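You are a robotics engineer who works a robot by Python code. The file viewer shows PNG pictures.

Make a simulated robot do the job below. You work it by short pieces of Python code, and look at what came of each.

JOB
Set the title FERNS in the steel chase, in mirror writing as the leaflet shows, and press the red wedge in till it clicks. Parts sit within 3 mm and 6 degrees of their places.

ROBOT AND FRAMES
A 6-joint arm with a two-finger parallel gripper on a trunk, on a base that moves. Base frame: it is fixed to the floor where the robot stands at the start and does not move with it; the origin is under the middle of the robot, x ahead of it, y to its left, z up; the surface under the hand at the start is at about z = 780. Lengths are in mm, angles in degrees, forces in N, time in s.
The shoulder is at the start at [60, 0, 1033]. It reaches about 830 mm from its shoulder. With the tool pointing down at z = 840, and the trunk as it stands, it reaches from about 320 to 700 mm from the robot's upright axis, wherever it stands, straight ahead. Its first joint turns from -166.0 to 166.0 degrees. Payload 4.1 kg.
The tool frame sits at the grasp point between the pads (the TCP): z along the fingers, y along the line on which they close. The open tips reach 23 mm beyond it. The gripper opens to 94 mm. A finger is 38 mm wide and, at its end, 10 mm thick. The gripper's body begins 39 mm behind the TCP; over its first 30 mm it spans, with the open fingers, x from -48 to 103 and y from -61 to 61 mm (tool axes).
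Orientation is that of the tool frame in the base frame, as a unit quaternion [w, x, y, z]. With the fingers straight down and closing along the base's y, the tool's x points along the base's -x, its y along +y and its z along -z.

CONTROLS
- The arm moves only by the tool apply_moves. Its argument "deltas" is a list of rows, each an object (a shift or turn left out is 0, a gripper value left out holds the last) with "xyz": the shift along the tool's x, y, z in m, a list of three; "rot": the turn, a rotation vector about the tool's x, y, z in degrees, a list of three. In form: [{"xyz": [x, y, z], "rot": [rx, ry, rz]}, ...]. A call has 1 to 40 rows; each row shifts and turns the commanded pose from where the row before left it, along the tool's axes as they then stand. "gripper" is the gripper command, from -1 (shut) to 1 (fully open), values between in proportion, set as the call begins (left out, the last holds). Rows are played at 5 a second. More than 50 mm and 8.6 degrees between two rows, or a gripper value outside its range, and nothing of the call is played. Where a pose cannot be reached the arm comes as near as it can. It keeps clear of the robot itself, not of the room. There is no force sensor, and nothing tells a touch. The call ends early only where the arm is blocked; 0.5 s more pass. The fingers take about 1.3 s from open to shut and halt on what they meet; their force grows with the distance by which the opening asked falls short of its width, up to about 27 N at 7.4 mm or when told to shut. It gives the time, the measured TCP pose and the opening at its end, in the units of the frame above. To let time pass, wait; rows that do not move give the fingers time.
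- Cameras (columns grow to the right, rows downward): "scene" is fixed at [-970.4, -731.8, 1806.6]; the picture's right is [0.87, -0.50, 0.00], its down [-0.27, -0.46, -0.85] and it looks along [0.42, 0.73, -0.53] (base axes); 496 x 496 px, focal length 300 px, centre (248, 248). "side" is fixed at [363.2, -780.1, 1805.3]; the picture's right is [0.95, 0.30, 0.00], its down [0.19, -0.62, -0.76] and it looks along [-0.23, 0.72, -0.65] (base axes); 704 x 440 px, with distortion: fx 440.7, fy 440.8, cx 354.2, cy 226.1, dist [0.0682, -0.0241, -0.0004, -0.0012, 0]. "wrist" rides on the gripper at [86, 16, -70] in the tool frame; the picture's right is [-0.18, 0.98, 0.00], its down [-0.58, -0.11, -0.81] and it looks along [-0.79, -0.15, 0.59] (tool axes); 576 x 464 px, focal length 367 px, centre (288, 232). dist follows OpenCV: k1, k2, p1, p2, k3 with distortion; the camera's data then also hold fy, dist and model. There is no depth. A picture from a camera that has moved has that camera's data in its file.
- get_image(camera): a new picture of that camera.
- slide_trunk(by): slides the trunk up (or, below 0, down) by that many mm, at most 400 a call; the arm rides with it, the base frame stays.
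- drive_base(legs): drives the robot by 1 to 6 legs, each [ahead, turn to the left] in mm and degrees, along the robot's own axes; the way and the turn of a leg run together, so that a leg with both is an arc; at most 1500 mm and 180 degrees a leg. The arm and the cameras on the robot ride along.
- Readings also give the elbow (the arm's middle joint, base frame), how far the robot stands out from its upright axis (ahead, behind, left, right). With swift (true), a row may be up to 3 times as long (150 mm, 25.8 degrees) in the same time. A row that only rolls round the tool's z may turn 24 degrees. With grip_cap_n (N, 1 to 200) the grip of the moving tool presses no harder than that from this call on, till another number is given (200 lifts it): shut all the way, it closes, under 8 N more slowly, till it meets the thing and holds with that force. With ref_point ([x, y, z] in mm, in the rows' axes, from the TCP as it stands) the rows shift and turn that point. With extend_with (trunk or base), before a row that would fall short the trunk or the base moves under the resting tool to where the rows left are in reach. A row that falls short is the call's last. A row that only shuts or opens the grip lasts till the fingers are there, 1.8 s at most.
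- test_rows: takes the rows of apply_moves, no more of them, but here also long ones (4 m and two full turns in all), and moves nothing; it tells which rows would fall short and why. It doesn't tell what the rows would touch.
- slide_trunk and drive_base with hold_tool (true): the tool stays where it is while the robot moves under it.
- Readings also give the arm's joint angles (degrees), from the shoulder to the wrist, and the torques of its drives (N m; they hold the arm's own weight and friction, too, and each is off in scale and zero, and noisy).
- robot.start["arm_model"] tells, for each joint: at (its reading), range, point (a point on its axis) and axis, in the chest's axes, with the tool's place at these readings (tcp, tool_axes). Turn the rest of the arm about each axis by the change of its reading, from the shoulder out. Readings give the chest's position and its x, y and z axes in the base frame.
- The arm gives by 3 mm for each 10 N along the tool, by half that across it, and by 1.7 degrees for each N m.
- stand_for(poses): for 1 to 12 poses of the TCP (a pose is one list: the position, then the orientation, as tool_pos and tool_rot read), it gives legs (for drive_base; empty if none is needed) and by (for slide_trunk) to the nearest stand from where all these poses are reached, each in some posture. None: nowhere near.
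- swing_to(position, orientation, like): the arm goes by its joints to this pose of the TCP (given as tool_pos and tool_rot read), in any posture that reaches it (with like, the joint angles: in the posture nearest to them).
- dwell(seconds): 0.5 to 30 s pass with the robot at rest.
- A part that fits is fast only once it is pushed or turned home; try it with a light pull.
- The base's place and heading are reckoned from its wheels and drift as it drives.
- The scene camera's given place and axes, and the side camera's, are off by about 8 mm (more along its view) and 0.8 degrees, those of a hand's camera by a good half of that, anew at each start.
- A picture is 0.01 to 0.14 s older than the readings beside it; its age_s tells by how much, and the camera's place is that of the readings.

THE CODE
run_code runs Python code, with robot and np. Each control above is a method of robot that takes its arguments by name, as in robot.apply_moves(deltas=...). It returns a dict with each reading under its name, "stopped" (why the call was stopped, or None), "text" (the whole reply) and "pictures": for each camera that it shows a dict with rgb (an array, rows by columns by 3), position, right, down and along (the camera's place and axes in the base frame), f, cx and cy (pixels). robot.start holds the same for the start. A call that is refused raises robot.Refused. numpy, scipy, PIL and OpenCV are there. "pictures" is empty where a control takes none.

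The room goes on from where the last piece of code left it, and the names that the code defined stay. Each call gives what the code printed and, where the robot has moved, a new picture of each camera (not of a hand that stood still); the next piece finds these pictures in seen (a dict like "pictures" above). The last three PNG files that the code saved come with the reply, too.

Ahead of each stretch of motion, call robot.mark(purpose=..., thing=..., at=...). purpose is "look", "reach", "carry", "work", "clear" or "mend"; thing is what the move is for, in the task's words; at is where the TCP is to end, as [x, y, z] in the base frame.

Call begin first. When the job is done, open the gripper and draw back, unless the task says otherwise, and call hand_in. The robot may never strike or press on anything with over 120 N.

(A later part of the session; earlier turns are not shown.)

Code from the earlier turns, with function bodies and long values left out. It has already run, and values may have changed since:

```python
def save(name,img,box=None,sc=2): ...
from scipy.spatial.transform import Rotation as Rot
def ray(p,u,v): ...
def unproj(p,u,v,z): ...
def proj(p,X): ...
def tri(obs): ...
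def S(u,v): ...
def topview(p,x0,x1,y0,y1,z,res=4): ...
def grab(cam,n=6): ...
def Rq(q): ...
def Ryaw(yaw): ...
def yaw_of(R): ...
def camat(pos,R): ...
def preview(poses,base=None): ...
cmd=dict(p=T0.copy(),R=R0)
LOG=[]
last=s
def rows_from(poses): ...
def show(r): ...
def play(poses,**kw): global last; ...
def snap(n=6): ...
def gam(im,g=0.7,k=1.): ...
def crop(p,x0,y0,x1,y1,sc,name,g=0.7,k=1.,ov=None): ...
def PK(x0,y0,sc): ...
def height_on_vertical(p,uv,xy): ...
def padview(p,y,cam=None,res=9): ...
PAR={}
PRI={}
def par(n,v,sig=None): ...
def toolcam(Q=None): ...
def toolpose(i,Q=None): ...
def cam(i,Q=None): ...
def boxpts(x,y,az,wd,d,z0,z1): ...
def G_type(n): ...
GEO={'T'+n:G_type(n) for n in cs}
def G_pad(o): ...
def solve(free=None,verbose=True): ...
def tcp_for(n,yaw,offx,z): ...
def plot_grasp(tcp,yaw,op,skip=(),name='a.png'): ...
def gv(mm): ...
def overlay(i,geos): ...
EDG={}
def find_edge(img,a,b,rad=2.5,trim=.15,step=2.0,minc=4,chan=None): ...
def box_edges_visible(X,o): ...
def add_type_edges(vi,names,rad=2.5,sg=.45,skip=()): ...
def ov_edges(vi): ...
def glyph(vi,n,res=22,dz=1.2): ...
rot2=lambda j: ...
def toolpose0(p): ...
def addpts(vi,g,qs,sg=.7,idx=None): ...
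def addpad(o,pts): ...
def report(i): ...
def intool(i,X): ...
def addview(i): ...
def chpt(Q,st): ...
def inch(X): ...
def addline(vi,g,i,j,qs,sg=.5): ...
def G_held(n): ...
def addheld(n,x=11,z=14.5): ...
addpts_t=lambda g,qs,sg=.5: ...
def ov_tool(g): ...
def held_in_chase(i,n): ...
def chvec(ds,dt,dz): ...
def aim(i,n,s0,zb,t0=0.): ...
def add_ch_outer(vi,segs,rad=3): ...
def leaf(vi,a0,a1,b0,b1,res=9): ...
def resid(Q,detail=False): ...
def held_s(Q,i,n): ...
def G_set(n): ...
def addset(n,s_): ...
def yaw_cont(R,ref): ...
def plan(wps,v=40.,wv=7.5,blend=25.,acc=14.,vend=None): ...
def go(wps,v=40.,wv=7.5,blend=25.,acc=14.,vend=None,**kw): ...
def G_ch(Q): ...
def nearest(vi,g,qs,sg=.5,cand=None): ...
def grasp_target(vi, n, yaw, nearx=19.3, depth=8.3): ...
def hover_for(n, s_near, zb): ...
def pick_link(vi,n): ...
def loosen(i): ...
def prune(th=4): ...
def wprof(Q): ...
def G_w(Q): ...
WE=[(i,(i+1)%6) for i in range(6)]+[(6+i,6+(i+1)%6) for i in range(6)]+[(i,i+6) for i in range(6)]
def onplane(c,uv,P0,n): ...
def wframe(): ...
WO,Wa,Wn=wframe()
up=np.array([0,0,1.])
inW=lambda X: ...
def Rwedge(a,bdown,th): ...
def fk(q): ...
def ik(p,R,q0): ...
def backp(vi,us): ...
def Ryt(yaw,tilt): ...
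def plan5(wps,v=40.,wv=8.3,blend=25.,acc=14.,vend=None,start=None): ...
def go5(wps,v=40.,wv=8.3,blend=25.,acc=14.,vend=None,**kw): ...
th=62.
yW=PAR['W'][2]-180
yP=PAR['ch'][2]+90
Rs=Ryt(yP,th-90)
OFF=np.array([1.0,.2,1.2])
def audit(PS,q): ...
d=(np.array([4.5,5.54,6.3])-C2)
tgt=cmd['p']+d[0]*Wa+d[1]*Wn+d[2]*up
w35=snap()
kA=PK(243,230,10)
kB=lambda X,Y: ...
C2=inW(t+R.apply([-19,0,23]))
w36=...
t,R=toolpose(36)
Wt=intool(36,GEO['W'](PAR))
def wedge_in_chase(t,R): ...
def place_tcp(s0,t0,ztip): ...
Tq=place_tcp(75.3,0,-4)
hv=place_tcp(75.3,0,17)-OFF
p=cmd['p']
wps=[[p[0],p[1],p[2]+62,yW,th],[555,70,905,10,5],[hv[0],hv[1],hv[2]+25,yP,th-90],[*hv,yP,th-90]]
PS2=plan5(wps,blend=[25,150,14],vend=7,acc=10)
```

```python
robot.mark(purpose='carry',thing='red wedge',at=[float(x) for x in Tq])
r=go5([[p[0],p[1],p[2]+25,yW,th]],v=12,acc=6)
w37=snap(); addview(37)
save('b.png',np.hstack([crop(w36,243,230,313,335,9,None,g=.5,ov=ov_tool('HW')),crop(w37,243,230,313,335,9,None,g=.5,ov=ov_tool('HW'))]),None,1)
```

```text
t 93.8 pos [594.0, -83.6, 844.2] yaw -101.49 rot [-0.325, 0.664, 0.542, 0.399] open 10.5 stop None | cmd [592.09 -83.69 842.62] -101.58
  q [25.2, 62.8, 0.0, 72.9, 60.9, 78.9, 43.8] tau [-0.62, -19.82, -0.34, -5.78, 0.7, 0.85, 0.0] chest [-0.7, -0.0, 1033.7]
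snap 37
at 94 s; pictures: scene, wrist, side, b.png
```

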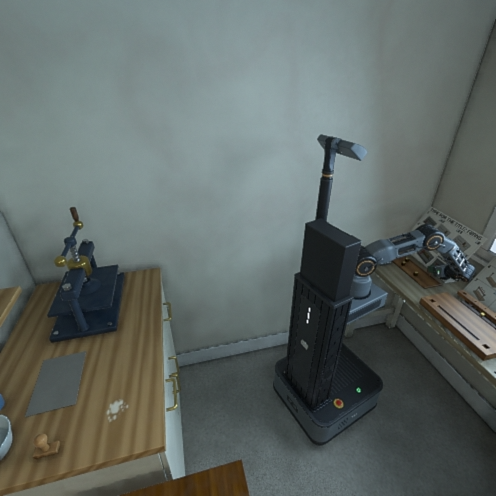

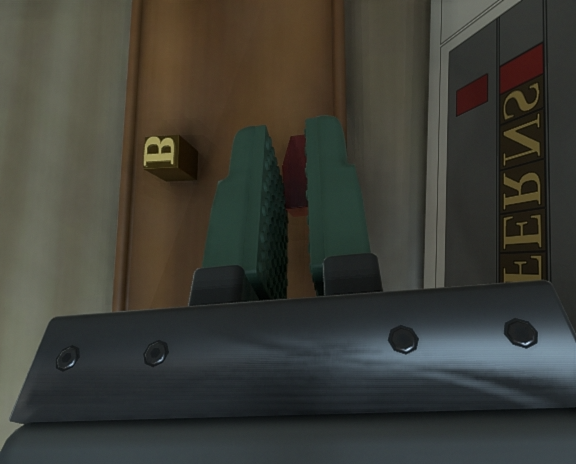

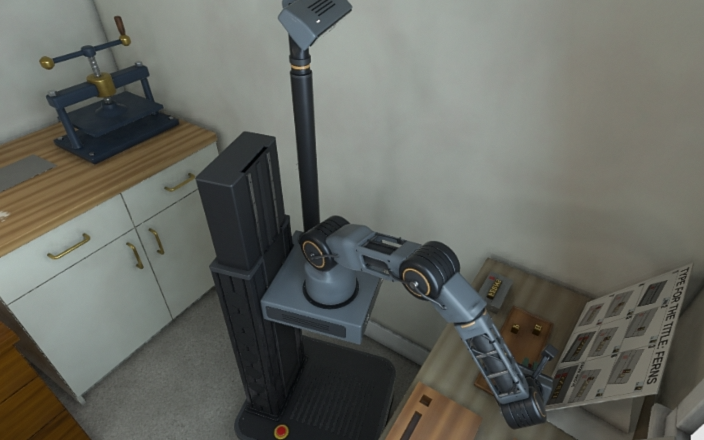

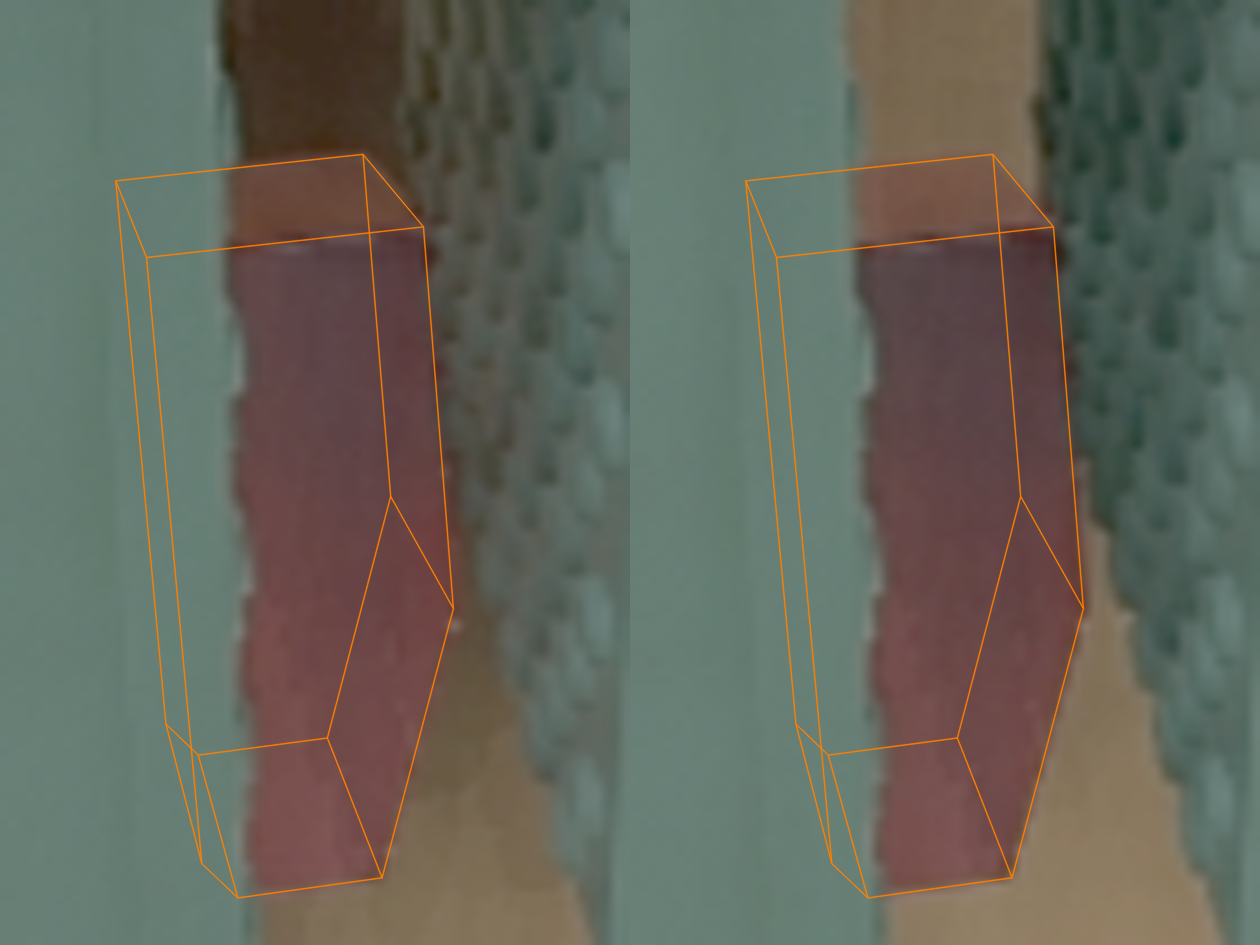

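```python
print(len(plan5(wps,blend=[18,150,14],vend=7,acc=11,wv=8.45)))
r=go5(wps,blend=[18,150,14],vend=7,acc=11,wv=8.45)
w38=snap(); addview(38); PRI['v38']=(np.r_[.5*OFF+.5*(w38['tp']-w38['cp']),0,0,0],np.array([1,1,1,.2,.2,.2])); PAR['v38']=PRI['v38'][0].copy()
crop(w38,96,200,576,464,3,'a.png',g=.6,ov=overlay(38,['ch','PF','PE','PR','PN2','PS'])+ov_tool('HW'))
crop(w38,96,200,576,464,3,'b.png',g=.6)
```

```text
40
t 102.3 pos [542.1, 219.6, 857.6] yaw 163.96 rot [-0.032, 0.961, -0.135, -0.239] open 10.5 stop None | cmd [540.54 220.46 856.62] 164.04
  q [-19.3, 60.1, 0.0, 60.8, 15.8, 82.8, -149.9] tau [-0.57, -20.11, -0.23, -7.0, 0.3, 0.43, 0.06] chest [-0.7, 0.1, 1033.7]
snap 38
at 102 s; pictures: scene, wrist, side, a.png, b.png
```

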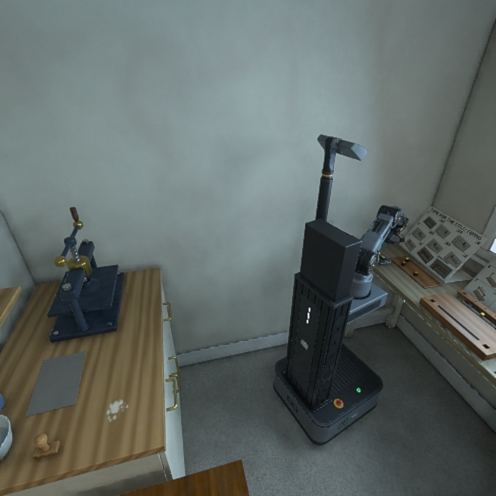

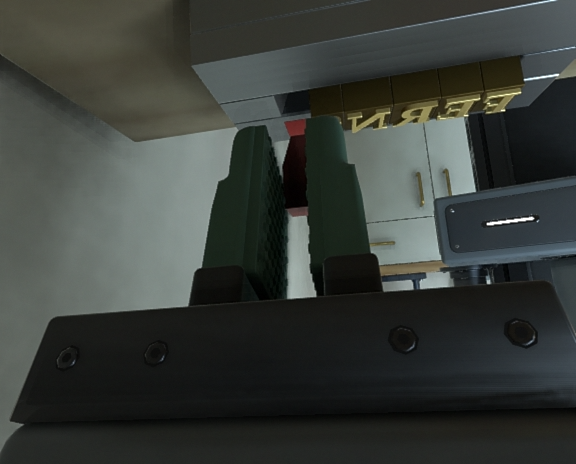

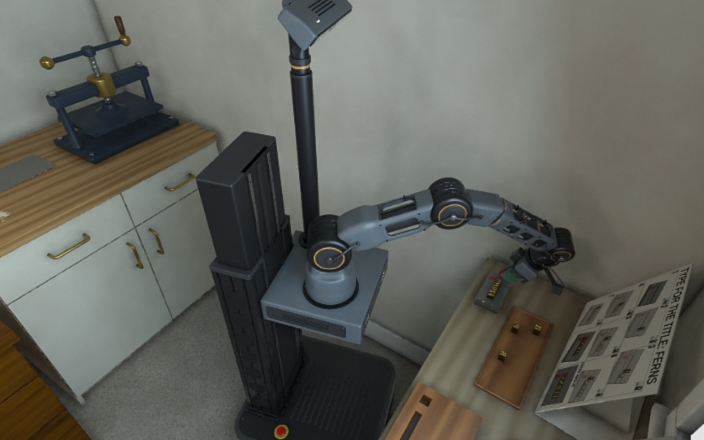

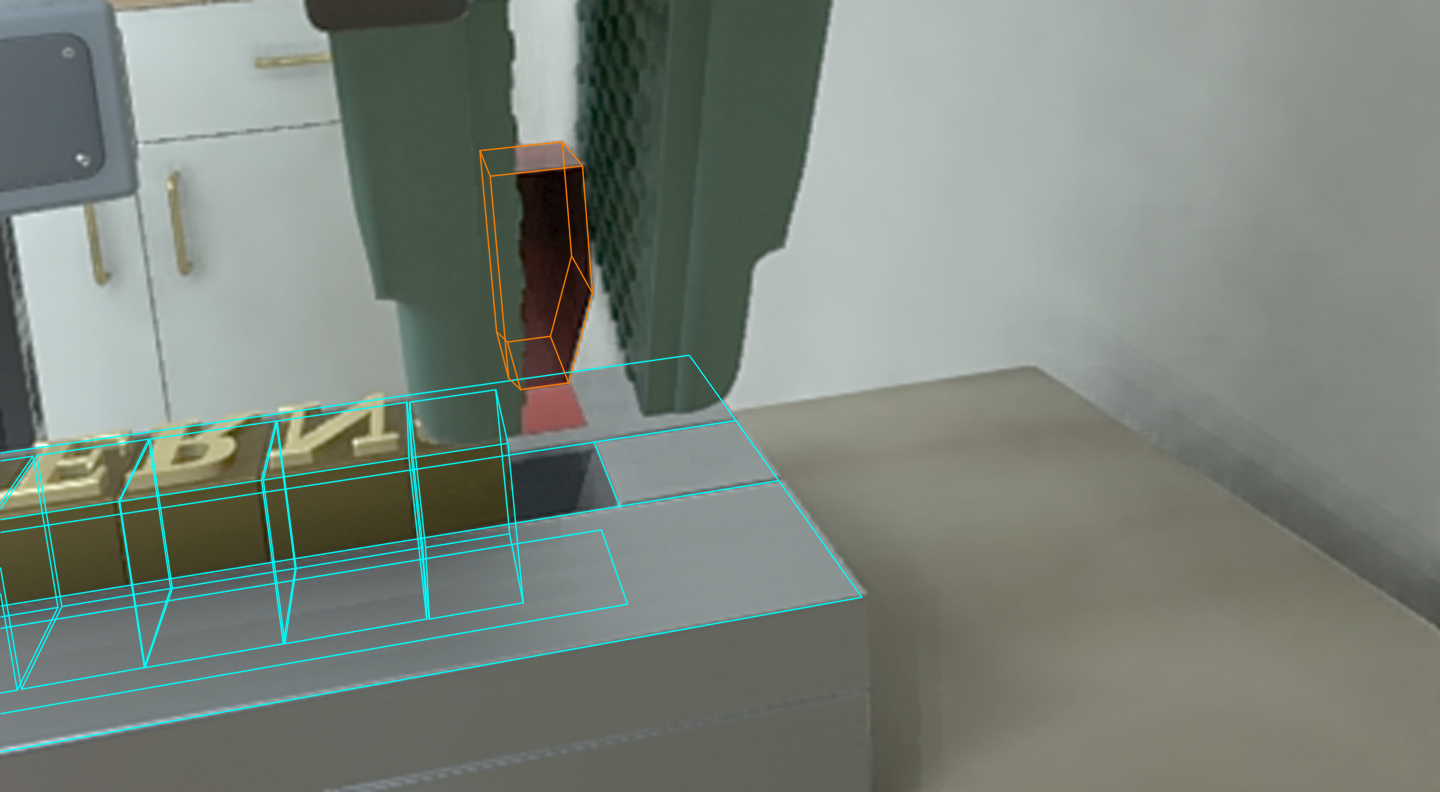

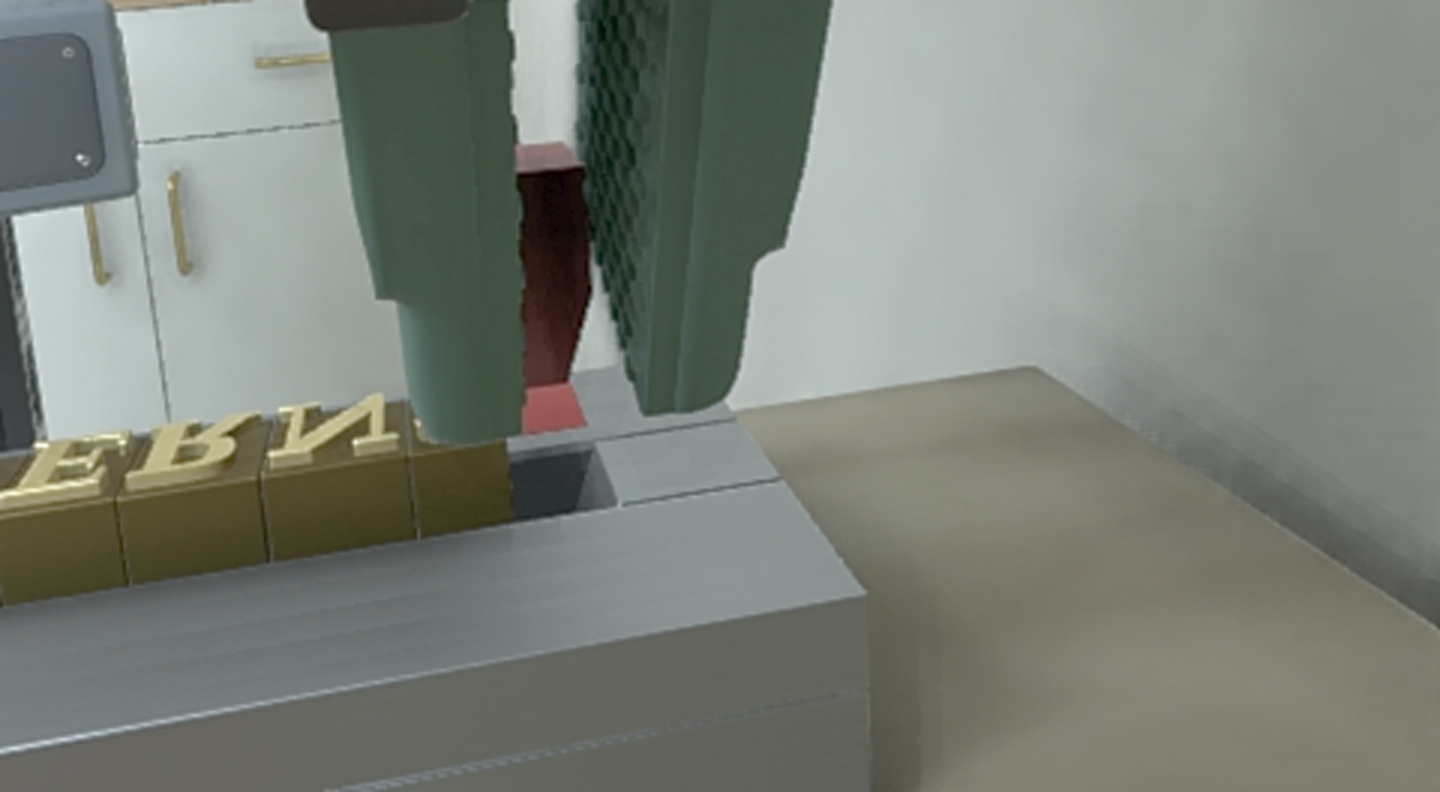

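```python
crop(w38,0,340,150,464,8,'a.png',g=.6)
crop(w38,250,310,400,440,8,'b.png',g=.6)
```

```text
at 102 s; pictures: a.png, b.png
```

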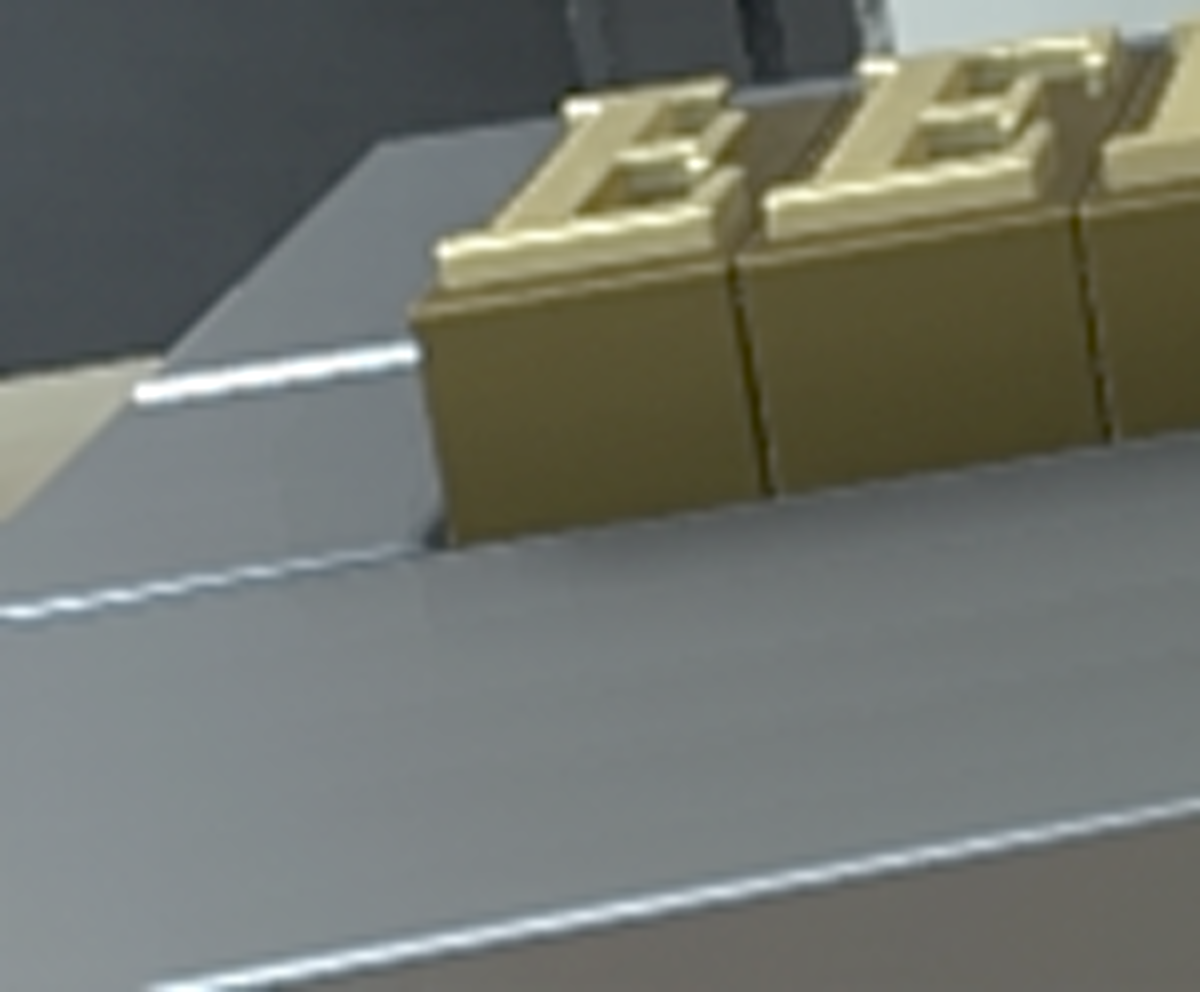

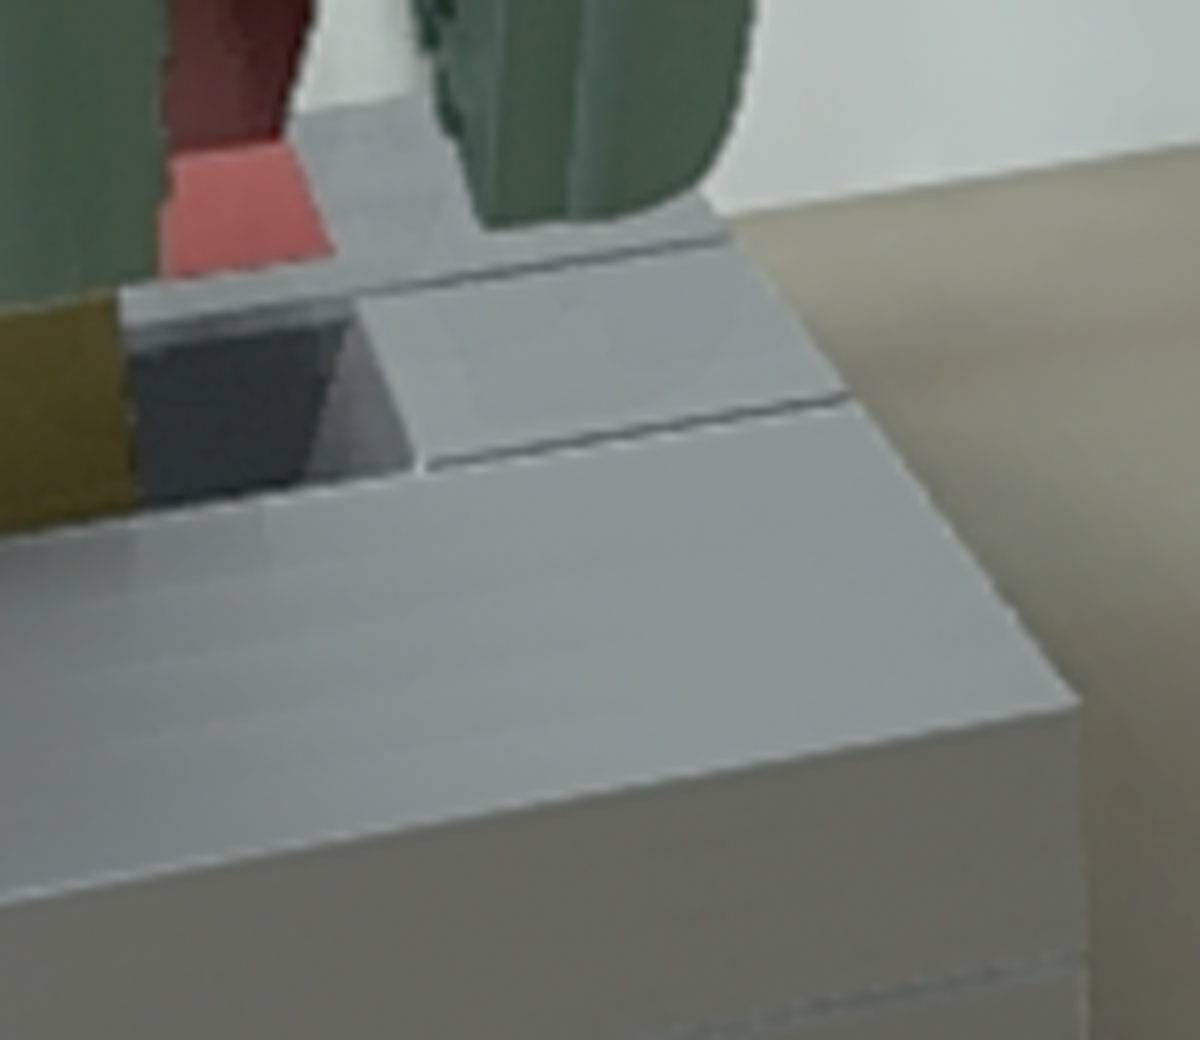

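```python
kA=PK(0,340,8); kB=PK(250,310,8)
addpts(38,'ch',{8:kA(381,143),14:kA(128,396),10:kB(1082,703),21:kB(1084,961),16:kB(852,397),17:kB(733,239),2:kB(416,466),3:kB(354,302)},.5)
addline(38,'ch',8,9,[kA(5,518)]); addline(38,'ch',15,16,[kA(10,613),kA(400,548)]); addline(38,'ch',9,10,[kA(170,989),kA(1190,803),kB(10,900)]); addline(38,'ch',8,11,[kA(550,121),kB(310,113),kB(410,95)]); addline(38,'ch',14,17,[kA(405,352)])
addline(38,'ch',18,21,[kB(700,1035)])
addpts(38,'PF',{4:kA(413,320),5:kA(728,262)},.6); addpts(38,'PE',{4:kA(741,261),5:kA(1073,207)},.6); addpts(38,'PR',{4:kA(1084,205)},.6); addline(38,'PS',1,5,[kB(120,300),kB(138,505)])
solve(['v38']); print(wedge_in_chase(*toolpose(38)))
solve(['v38','cd','PF','PE','PR','PS','fr'],verbose=['v38','cd','PF','PE','PR','PS']); print(wedge_in_chase(*toolpose(38))[[0,6,4,10,3,9]])
```

```text
rms 0.7196822619549141 2555
v38 [ 1.08 -0.35  0.5   0.09  0.36 -0.07] +- [0.17 0.17 0.14 0.08 0.12 0.12]
[[74.85 -8.05 43.33]
 [85.92 -8.02 43.29]
 [85.87 -8.1  27.45]
 [82.02 -8.16 16.5 ]
 [76.08 -8.18 16.52]
 [74.76 -8.17 18.19]
 [74.8   8.33 43.25]
 [85.88  8.36 43.21]
 [85.82  8.28 27.37]
 [81.97  8.21 16.42]
 [76.03  8.2  16.44]
 [74.71  8.2  18.11]]
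rms 0.7171547038932966 2555
cd [18.08 87.   13.34 20.48 20.91 69.4  26.61] +- [0.05 0.07 0.23 0.03 0.08 0.03 0.2 ]
PF [ 7.49  0.06 -0.53] +- [0.03 0.03 0.2 ]
PE [21.21 -0.07 -0.4 ] +- [0.04 0.03 0.21]
PR [36.36 -0.1  -0.19] +- [0.04 0.03 0.18]
PS [68.01 -0.04  0.14] +- [0.09 0.08 0.49]
v38 [ 1.09 -0.36  0.54  0.1   0.34 -0.08] +- [0.18 0.17 0.14 0.08 0.12 0.12]
[[74.84 -8.02 43.36]
 [74.8   8.35 43.29]
 [76.08 -8.15 16.55]
 [76.03  8.23 16.47]
 [82.02 -8.13 16.53]
 [81.97  8.24 16.45]]
at 102 s; pictures: none, as the robot has not moved
```

```python
def aimW(i,s0,t0,z):
    X=wedge_in_chase(*toolpose(i)); return LOG[i]['cp']+chvec(s0-X[[0,6],0].mean(),t0-X[[3,4,9,10],1].mean(),z-X[[3,4,9,10],2].mean())
t1=aimW(38,75.5,0,12.5); t2=aimW(38,75.4,0,2.)
r=go5([[*t1,yP,th-90],[*t2,yP,th-90]],v=6,acc=4,blend=2)
w39=snap(); addview(39); PRI['v39']=(PAR['v38'].copy(),np.array([.8,.8,.8,.15,.15,.15])); PAR['v39']=PAR['v38'].copy()
crop(w39,0,295,150,419,8,'a.png',g=.6)
crop(w39,250,270,410,400,8,'b.png',g=.6)
```

```text
t 103.4 pos [543.0, 221.5, 844.0] yaw 163.86 rot [-0.033, 0.961, -0.136, -0.239] open 10.5 stop None | cmd [540.66 221.03 842.12] 164.04
  q [-19.4, 61.7, 0.0, 60.5, 15.9, 81.6, -150.2] tau [-0.6, -20.31, -0.22, -6.78, 0.3, 0.45, 0.0] chest [-0.6, 0.1, 1033.7]
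snap 39
at 103 s; pictures: scene, wrist, side, a.png, b.png
```

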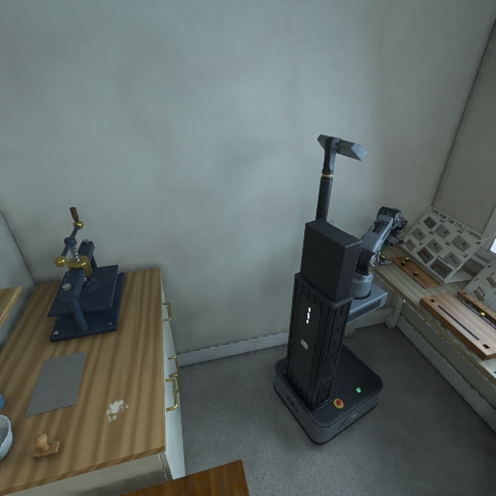

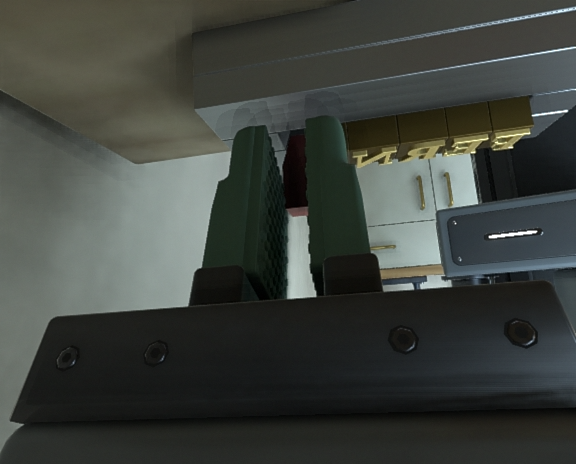

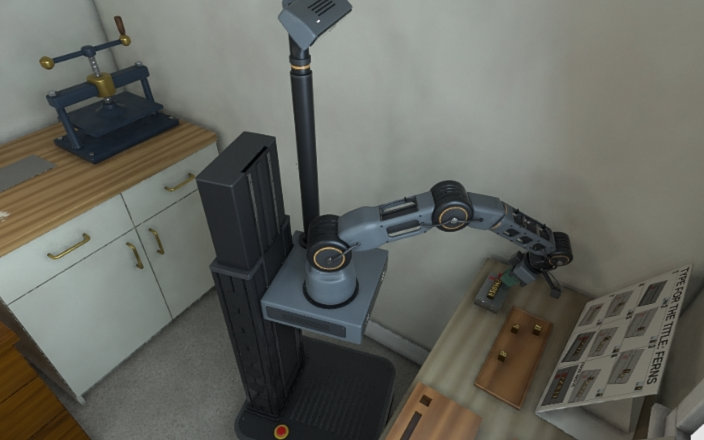

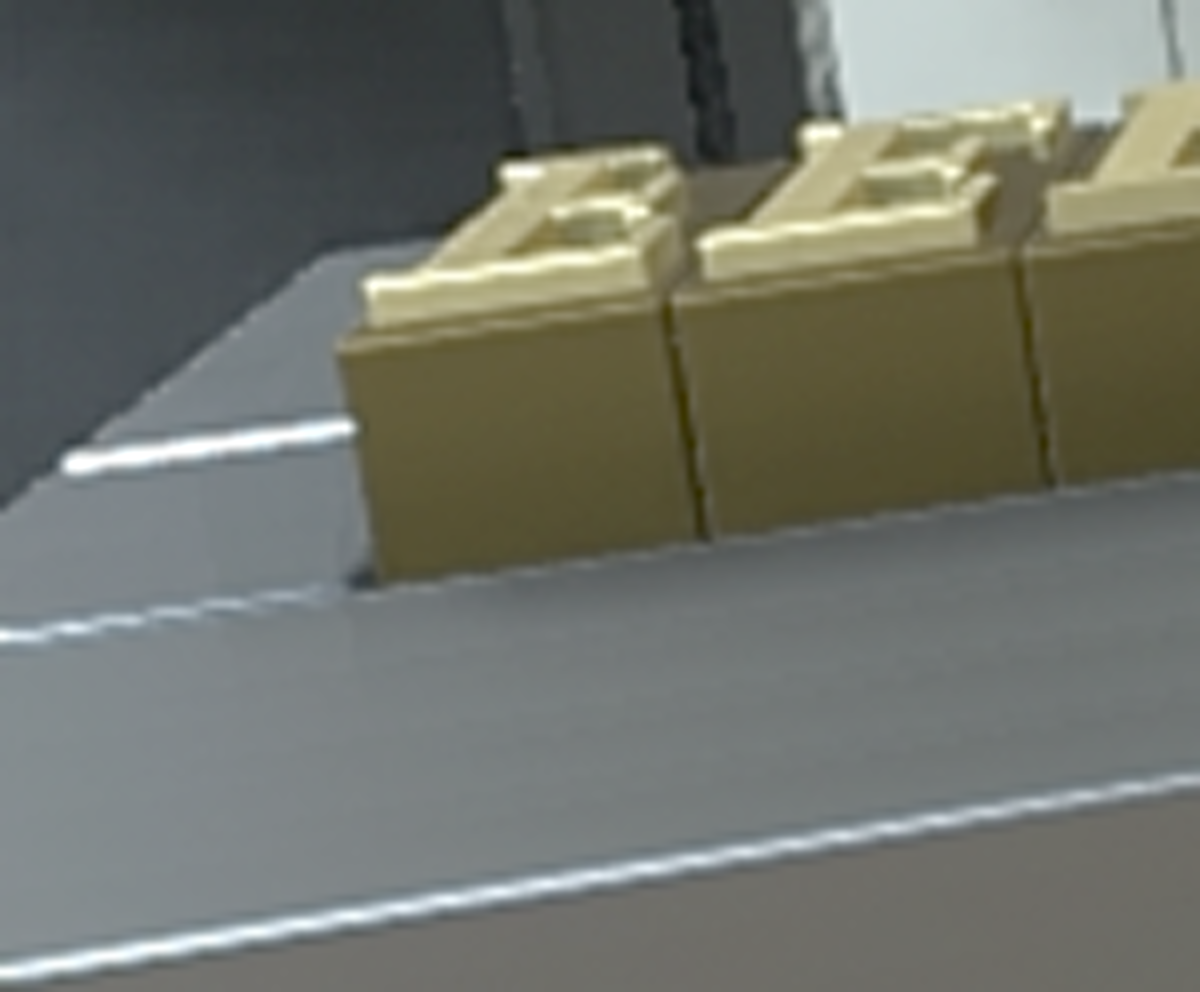

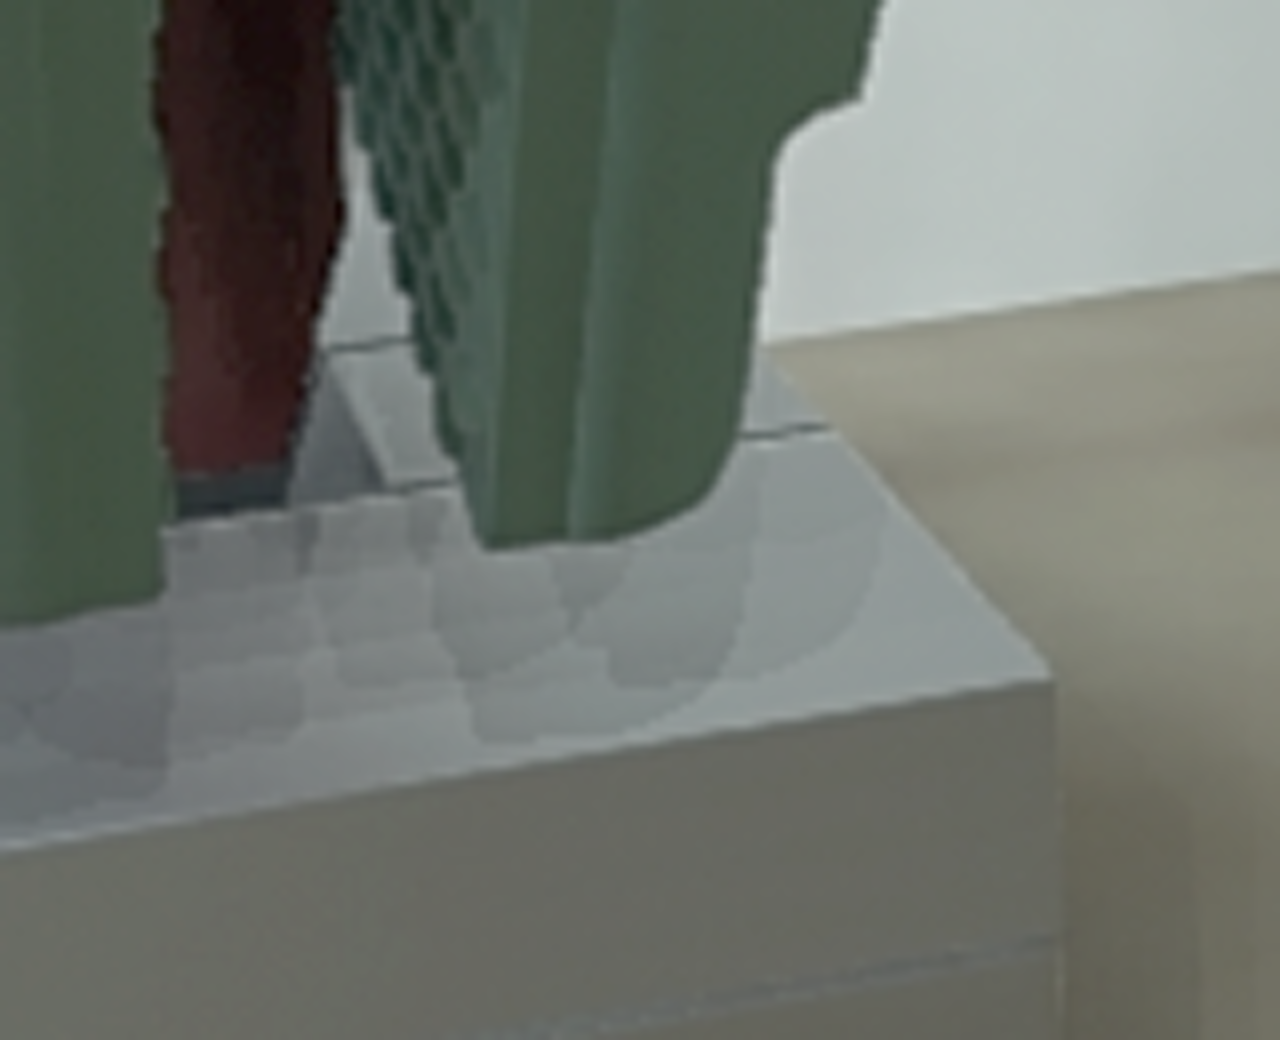

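```python
kA=PK(0,295,8); kB=PK(250,270,8)
addpts(39,'ch',{8:kA(322,254),14:kA(58,468),10:kB(1057,678),21:kB(1061,938),16:kB(835,428),2:kB(388,488),3:kB(328,351)},.5)
addline(39,'ch',15,16,[kA(10,637),kA(310,595)]); addline(39,'ch',9,10,[kA(10,971),kA(1190,780),kB(10,848)]); addline(39,'ch',14,17,[kA(345,429)]); addline(39,'ch',18,21,[kB(520,1031)])
addpts(39,'PF',{4:kA(337,349),5:kA(662,297)},.6); addpts(39,'PE',{4:kA(674,298),5:kA(1016,250)},.6); addpts(39,'PR',{4:kA(1028,251)},.6)
solve(['v39']); X=wedge_in_chase(*toolpose(39)); print(X[[0,6,4,10,3,9]])
if abs(X[:,1].mean())<.7:
    t1=aimW(39,75.5,0,1.0); t2=aimW(39,75.4,0,-3.8); print(t1-cmd['p'],t2-cmd['p'])
    R=cmd['R']; r=play([(t1,R),(t1+(t2-t1)*.35,R),(t1+(t2-t1)*.75,R),(t2,R)])
    w40=snap(); addview(40); PRI['v40']=(PAR['v39'].copy(),np.array([.8,.8,.8,.15,.15,.15])); PAR['v40']=PAR['v39'].copy()
    crop(w40,0,230,420,400,3.4,'a.png',g=.6,ov=overlay(40,['ch','PF'])+ov_tool('HW'))
    crop(w40,250,240,410,370,8,'b.png',g=.6)
```

```text
rms 0.7225900865736089 2592
v39 [ 0.66 -0.58  0.22  0.06  0.27 -0.14] +- [0.2  0.14 0.12 0.08 0.11 0.12]
[[75.13 -8.42 28.5 ]
 [75.07  7.95 28.44]
 [76.36 -8.51  1.69]
 [76.3   7.87  1.63]
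 [82.3  -8.49  1.66]
 [82.24  7.89  1.61]]
[ 0.41  0.3  -0.65] [ 0.38  0.2  -5.45]
t 104.4 pos [543.3, 222.2, 841.3] yaw 163.93 rot [-0.035, 0.961, -0.136, -0.239] open 10.5 stop None | cmd [541.04 221.23 836.68] 164.04
  q [-19.4, 62.2, 0.0, 60.0, 16.0, 81.4, -150.3] tau [0.22, -17.73, -0.54, -5.57, -0.08, 0.36, 0.0] chest [-0.9, 0.1, 1033.8]
snap 40
at 104 s; pictures: scene, wrist, side, a.png, b.png
```

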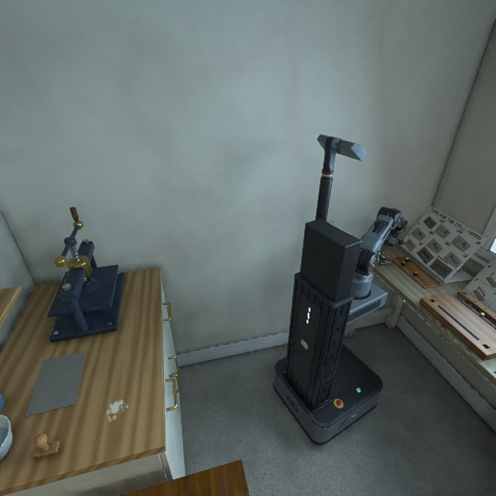

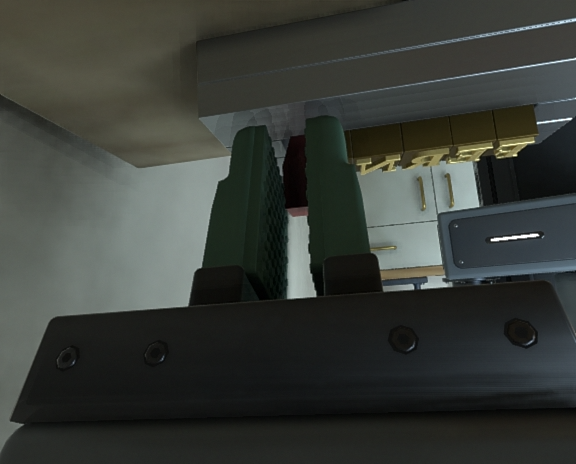

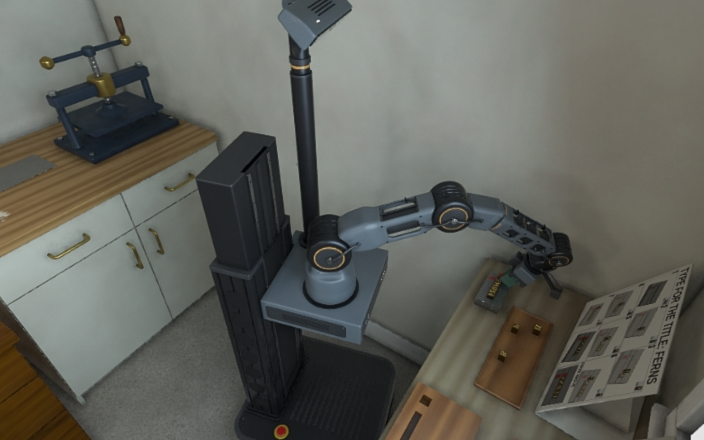

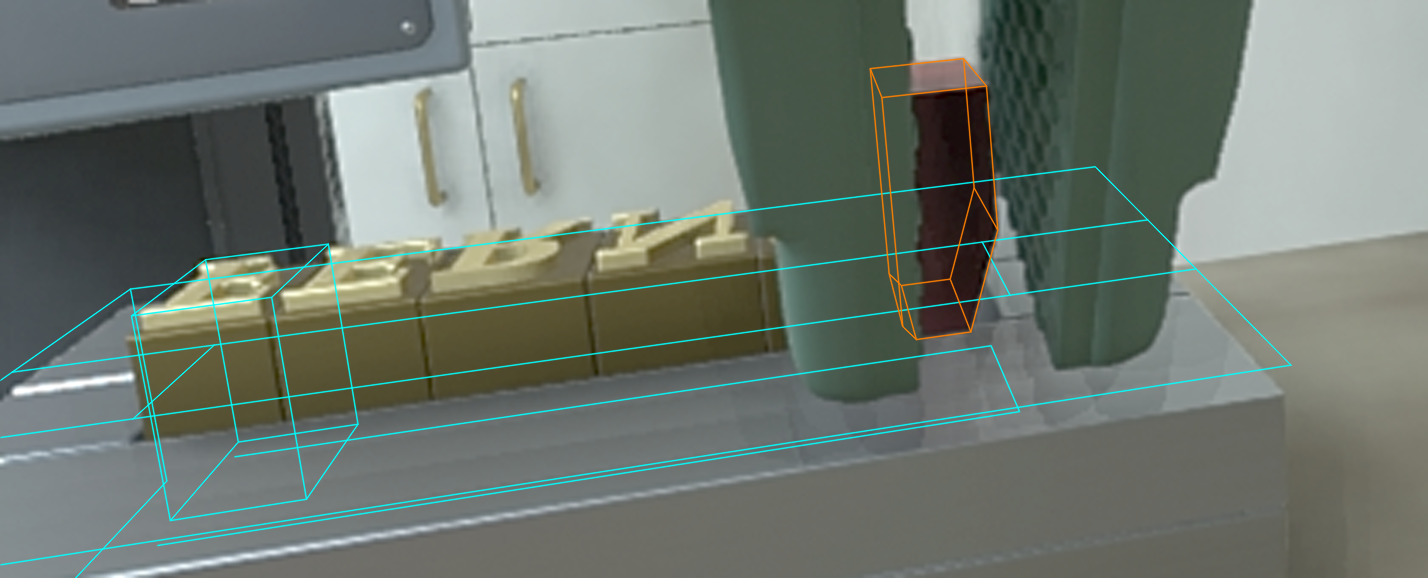

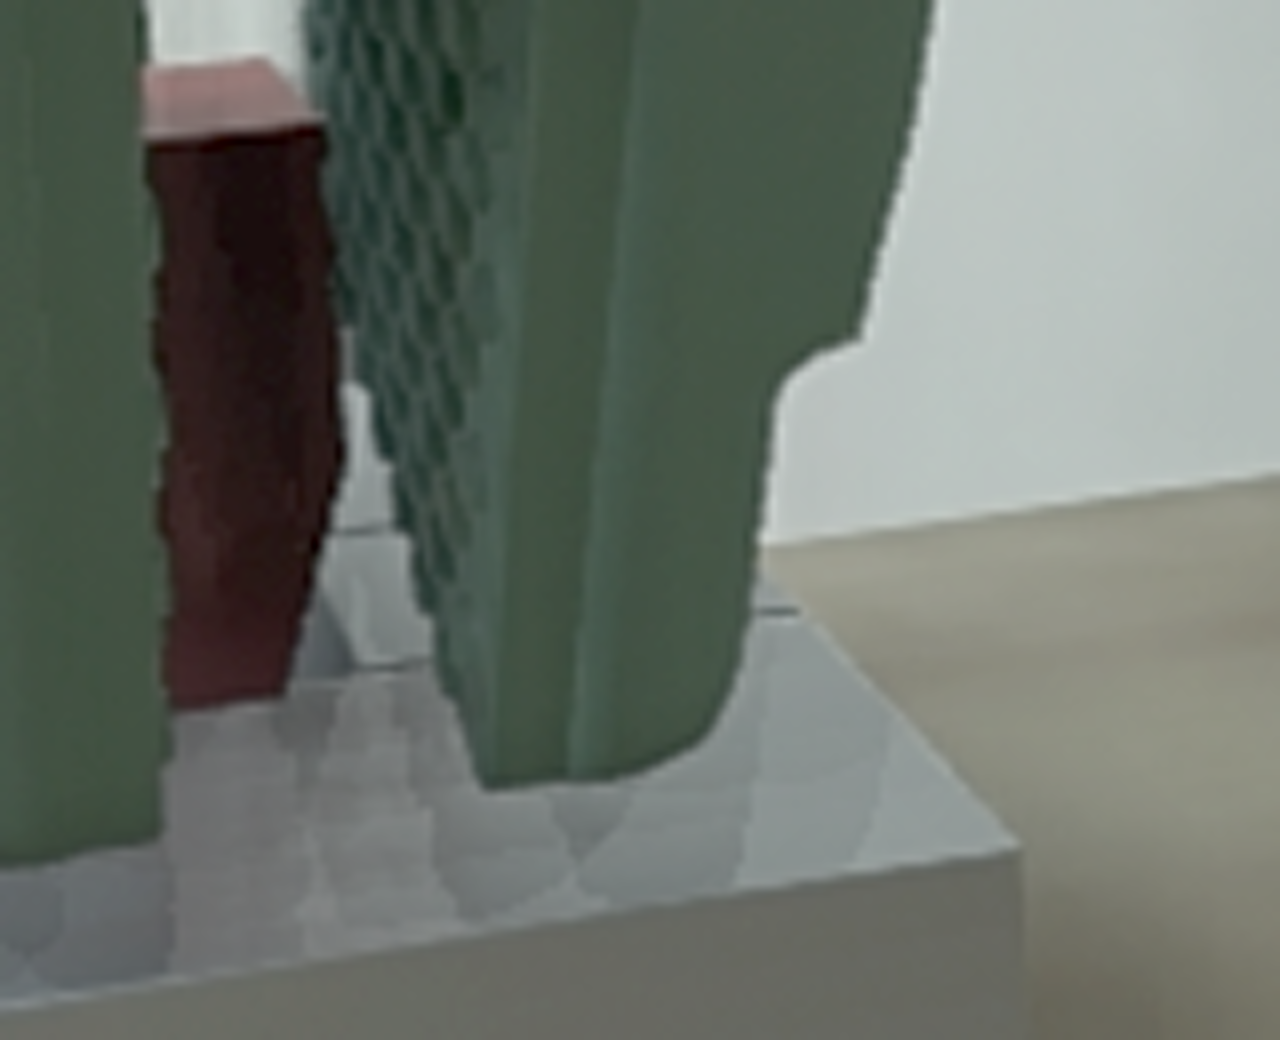

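```python
kA=PK(0,230,3.4); kB=PK(250,240,8)
addpts(40,'ch',{10:kB(1021,846),16:kB(803,610),2:kB(355,672)},.5); addpts(40,'ch',{21:kA(1286,509),14:kA(10,394)},.8)
addline(40,'ch',9,10,[kB(10,1011),kA(110,575)]); addline(40,'ch',14,17,[kB(340,531),kB(395,525),kA(130,380)]); addline(40,'ch',15,16,[kA(5,460)])
addpts(40,'PF',{4:kA(127,339)},.8)
PRI['v40']=(PAR['v39']+[0,0,2.5,0,0,0],np.array([1,1,1.5,.3,.3,.15])); solve(['v40']); X=wedge_in_chase(*toolpose(40)); print(X[[0,6,4,10,3,9]])
c=cam(40)
for z in(0.3,0,-.5): print(z,[inch(unproj(c,*kB(*q),PAR['ch'][3]+z)) for q in[(283,696),(178,711)]])
print('slot edge seen at',[inch(unproj(c,*kB(*q),PAR['ch'][3])) for q in[(295,682),(350,675)]])
t,R=toolpose(40); print('pad corner',inch(t+R.apply([[19,5.3,23],[19,-5.3,23]])))
save('a.png',np.hstack([crop(w39,262,305,312,350,14,None,g=.5),crop(w40,262,305,312,350,14,None,g=.5)]),None,1)
```

```text
rms 0.7231848777452465 2616
v40 [ 0.98  0.14  2.85  0.17  0.29 -0.09] +- [0.25 0.2  0.16 0.1  0.18 0.14]
[[76.19 -8.01 25.71]
 [76.14  8.37 25.64]
 [77.46 -8.12 -1.1 ]
 [77.41  8.25 -1.17]
 [83.4  -8.1  -1.12]
 [83.35  8.27 -1.19]]
0.3 [array([82.98, 11.34,  0.3 ]), array([78.22, 11.35,  0.3 ])]
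0 [array([83.07, 10.64,  0.  ]), array([78.28, 10.64,  0.  ])]
-0.5 [array([83.21,  9.45, -0.5 ]), array([78.38,  9.46, -0.5 ])]
slot edge seen at [array([83.84,  9.26,  0.  ]), array([86.38,  9.35,  0.  ])]
pad corner [[76.39 32.23  3.52]
 [86.99 32.25  3.54]]
at 104 s; pictures: a.png
```

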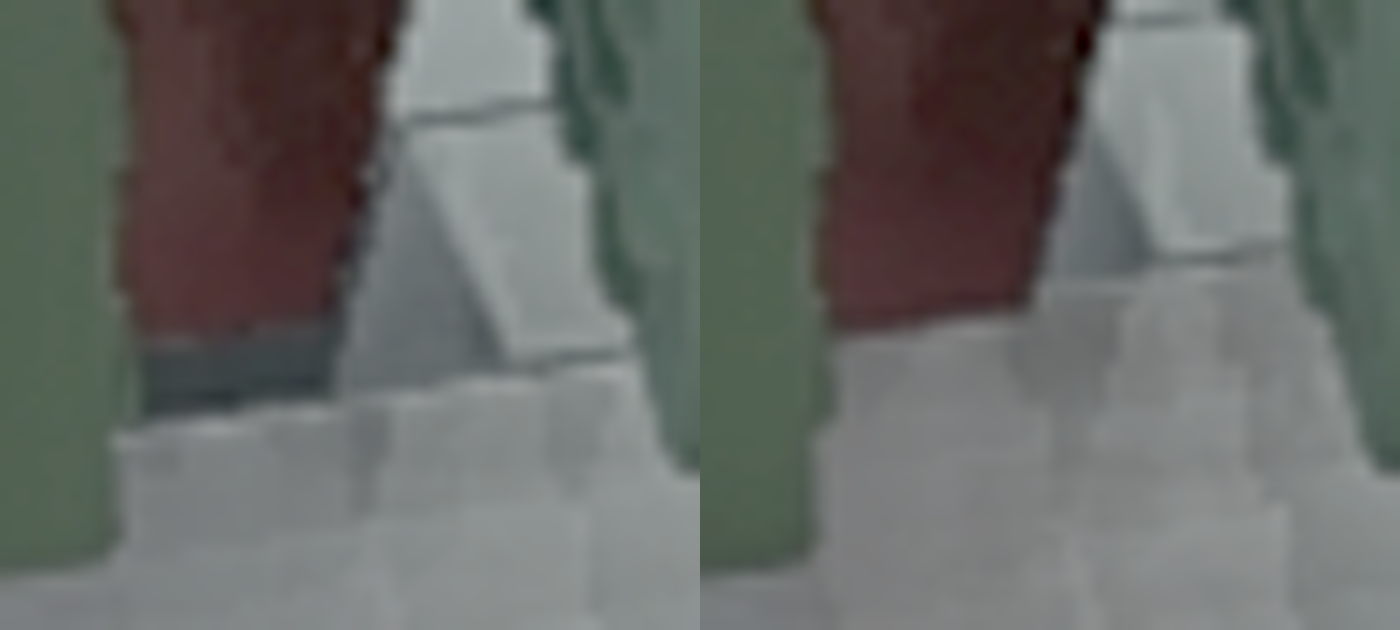

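```python
robot.mark(purpose='mend',thing='red wedge',at=[float(x) for x in cmd['p']+chvec(0,-2.1,0)])
p=cmd['p'].copy(); R=cmd['R']
seq=[(0,0,2.5),(0,-.5,4),(-.2,-2.1,4),(-.2,-2.1,3),(-.2,-2.1,1.5),(-.2,-2.1,0),(-.2,-2.1,-.3)]
r=play([(p+chvec(*d),R) for d in seq])
w41=snap(); addview(41); PRI['v41']=(PAR['v39'].copy(),np.array([.8,.8,.8,.15,.15,.15])); PAR['v41']=PAR['v39'].copy()
crop(w41,0,230,420,400,3.4,'a.png',g=.6,ov=overlay(41,['ch','PF'])+ov_tool('HW'))
crop(w41,250,240,410,370,8,'b.png',g=.6)
```

```text
t 106.1 pos [540.1, 222.4, 837.8] yaw 163.99 rot [-0.033, 0.961, -0.135, -0.239] open 10.5 stop None | cmd [538.96 221.62 836.38] 164.04
  q [-19.5, 62.0, 0.0, 60.9, 16.0, 80.8, -150.3] tau [0.12, -20.6, -0.24, -6.54, 0.2, 0.36, -0.01] chest [-0.7, 0.1, 1033.6]
snap 41
at 106 s; pictures: scene, wrist, side, a.png, b.png
```

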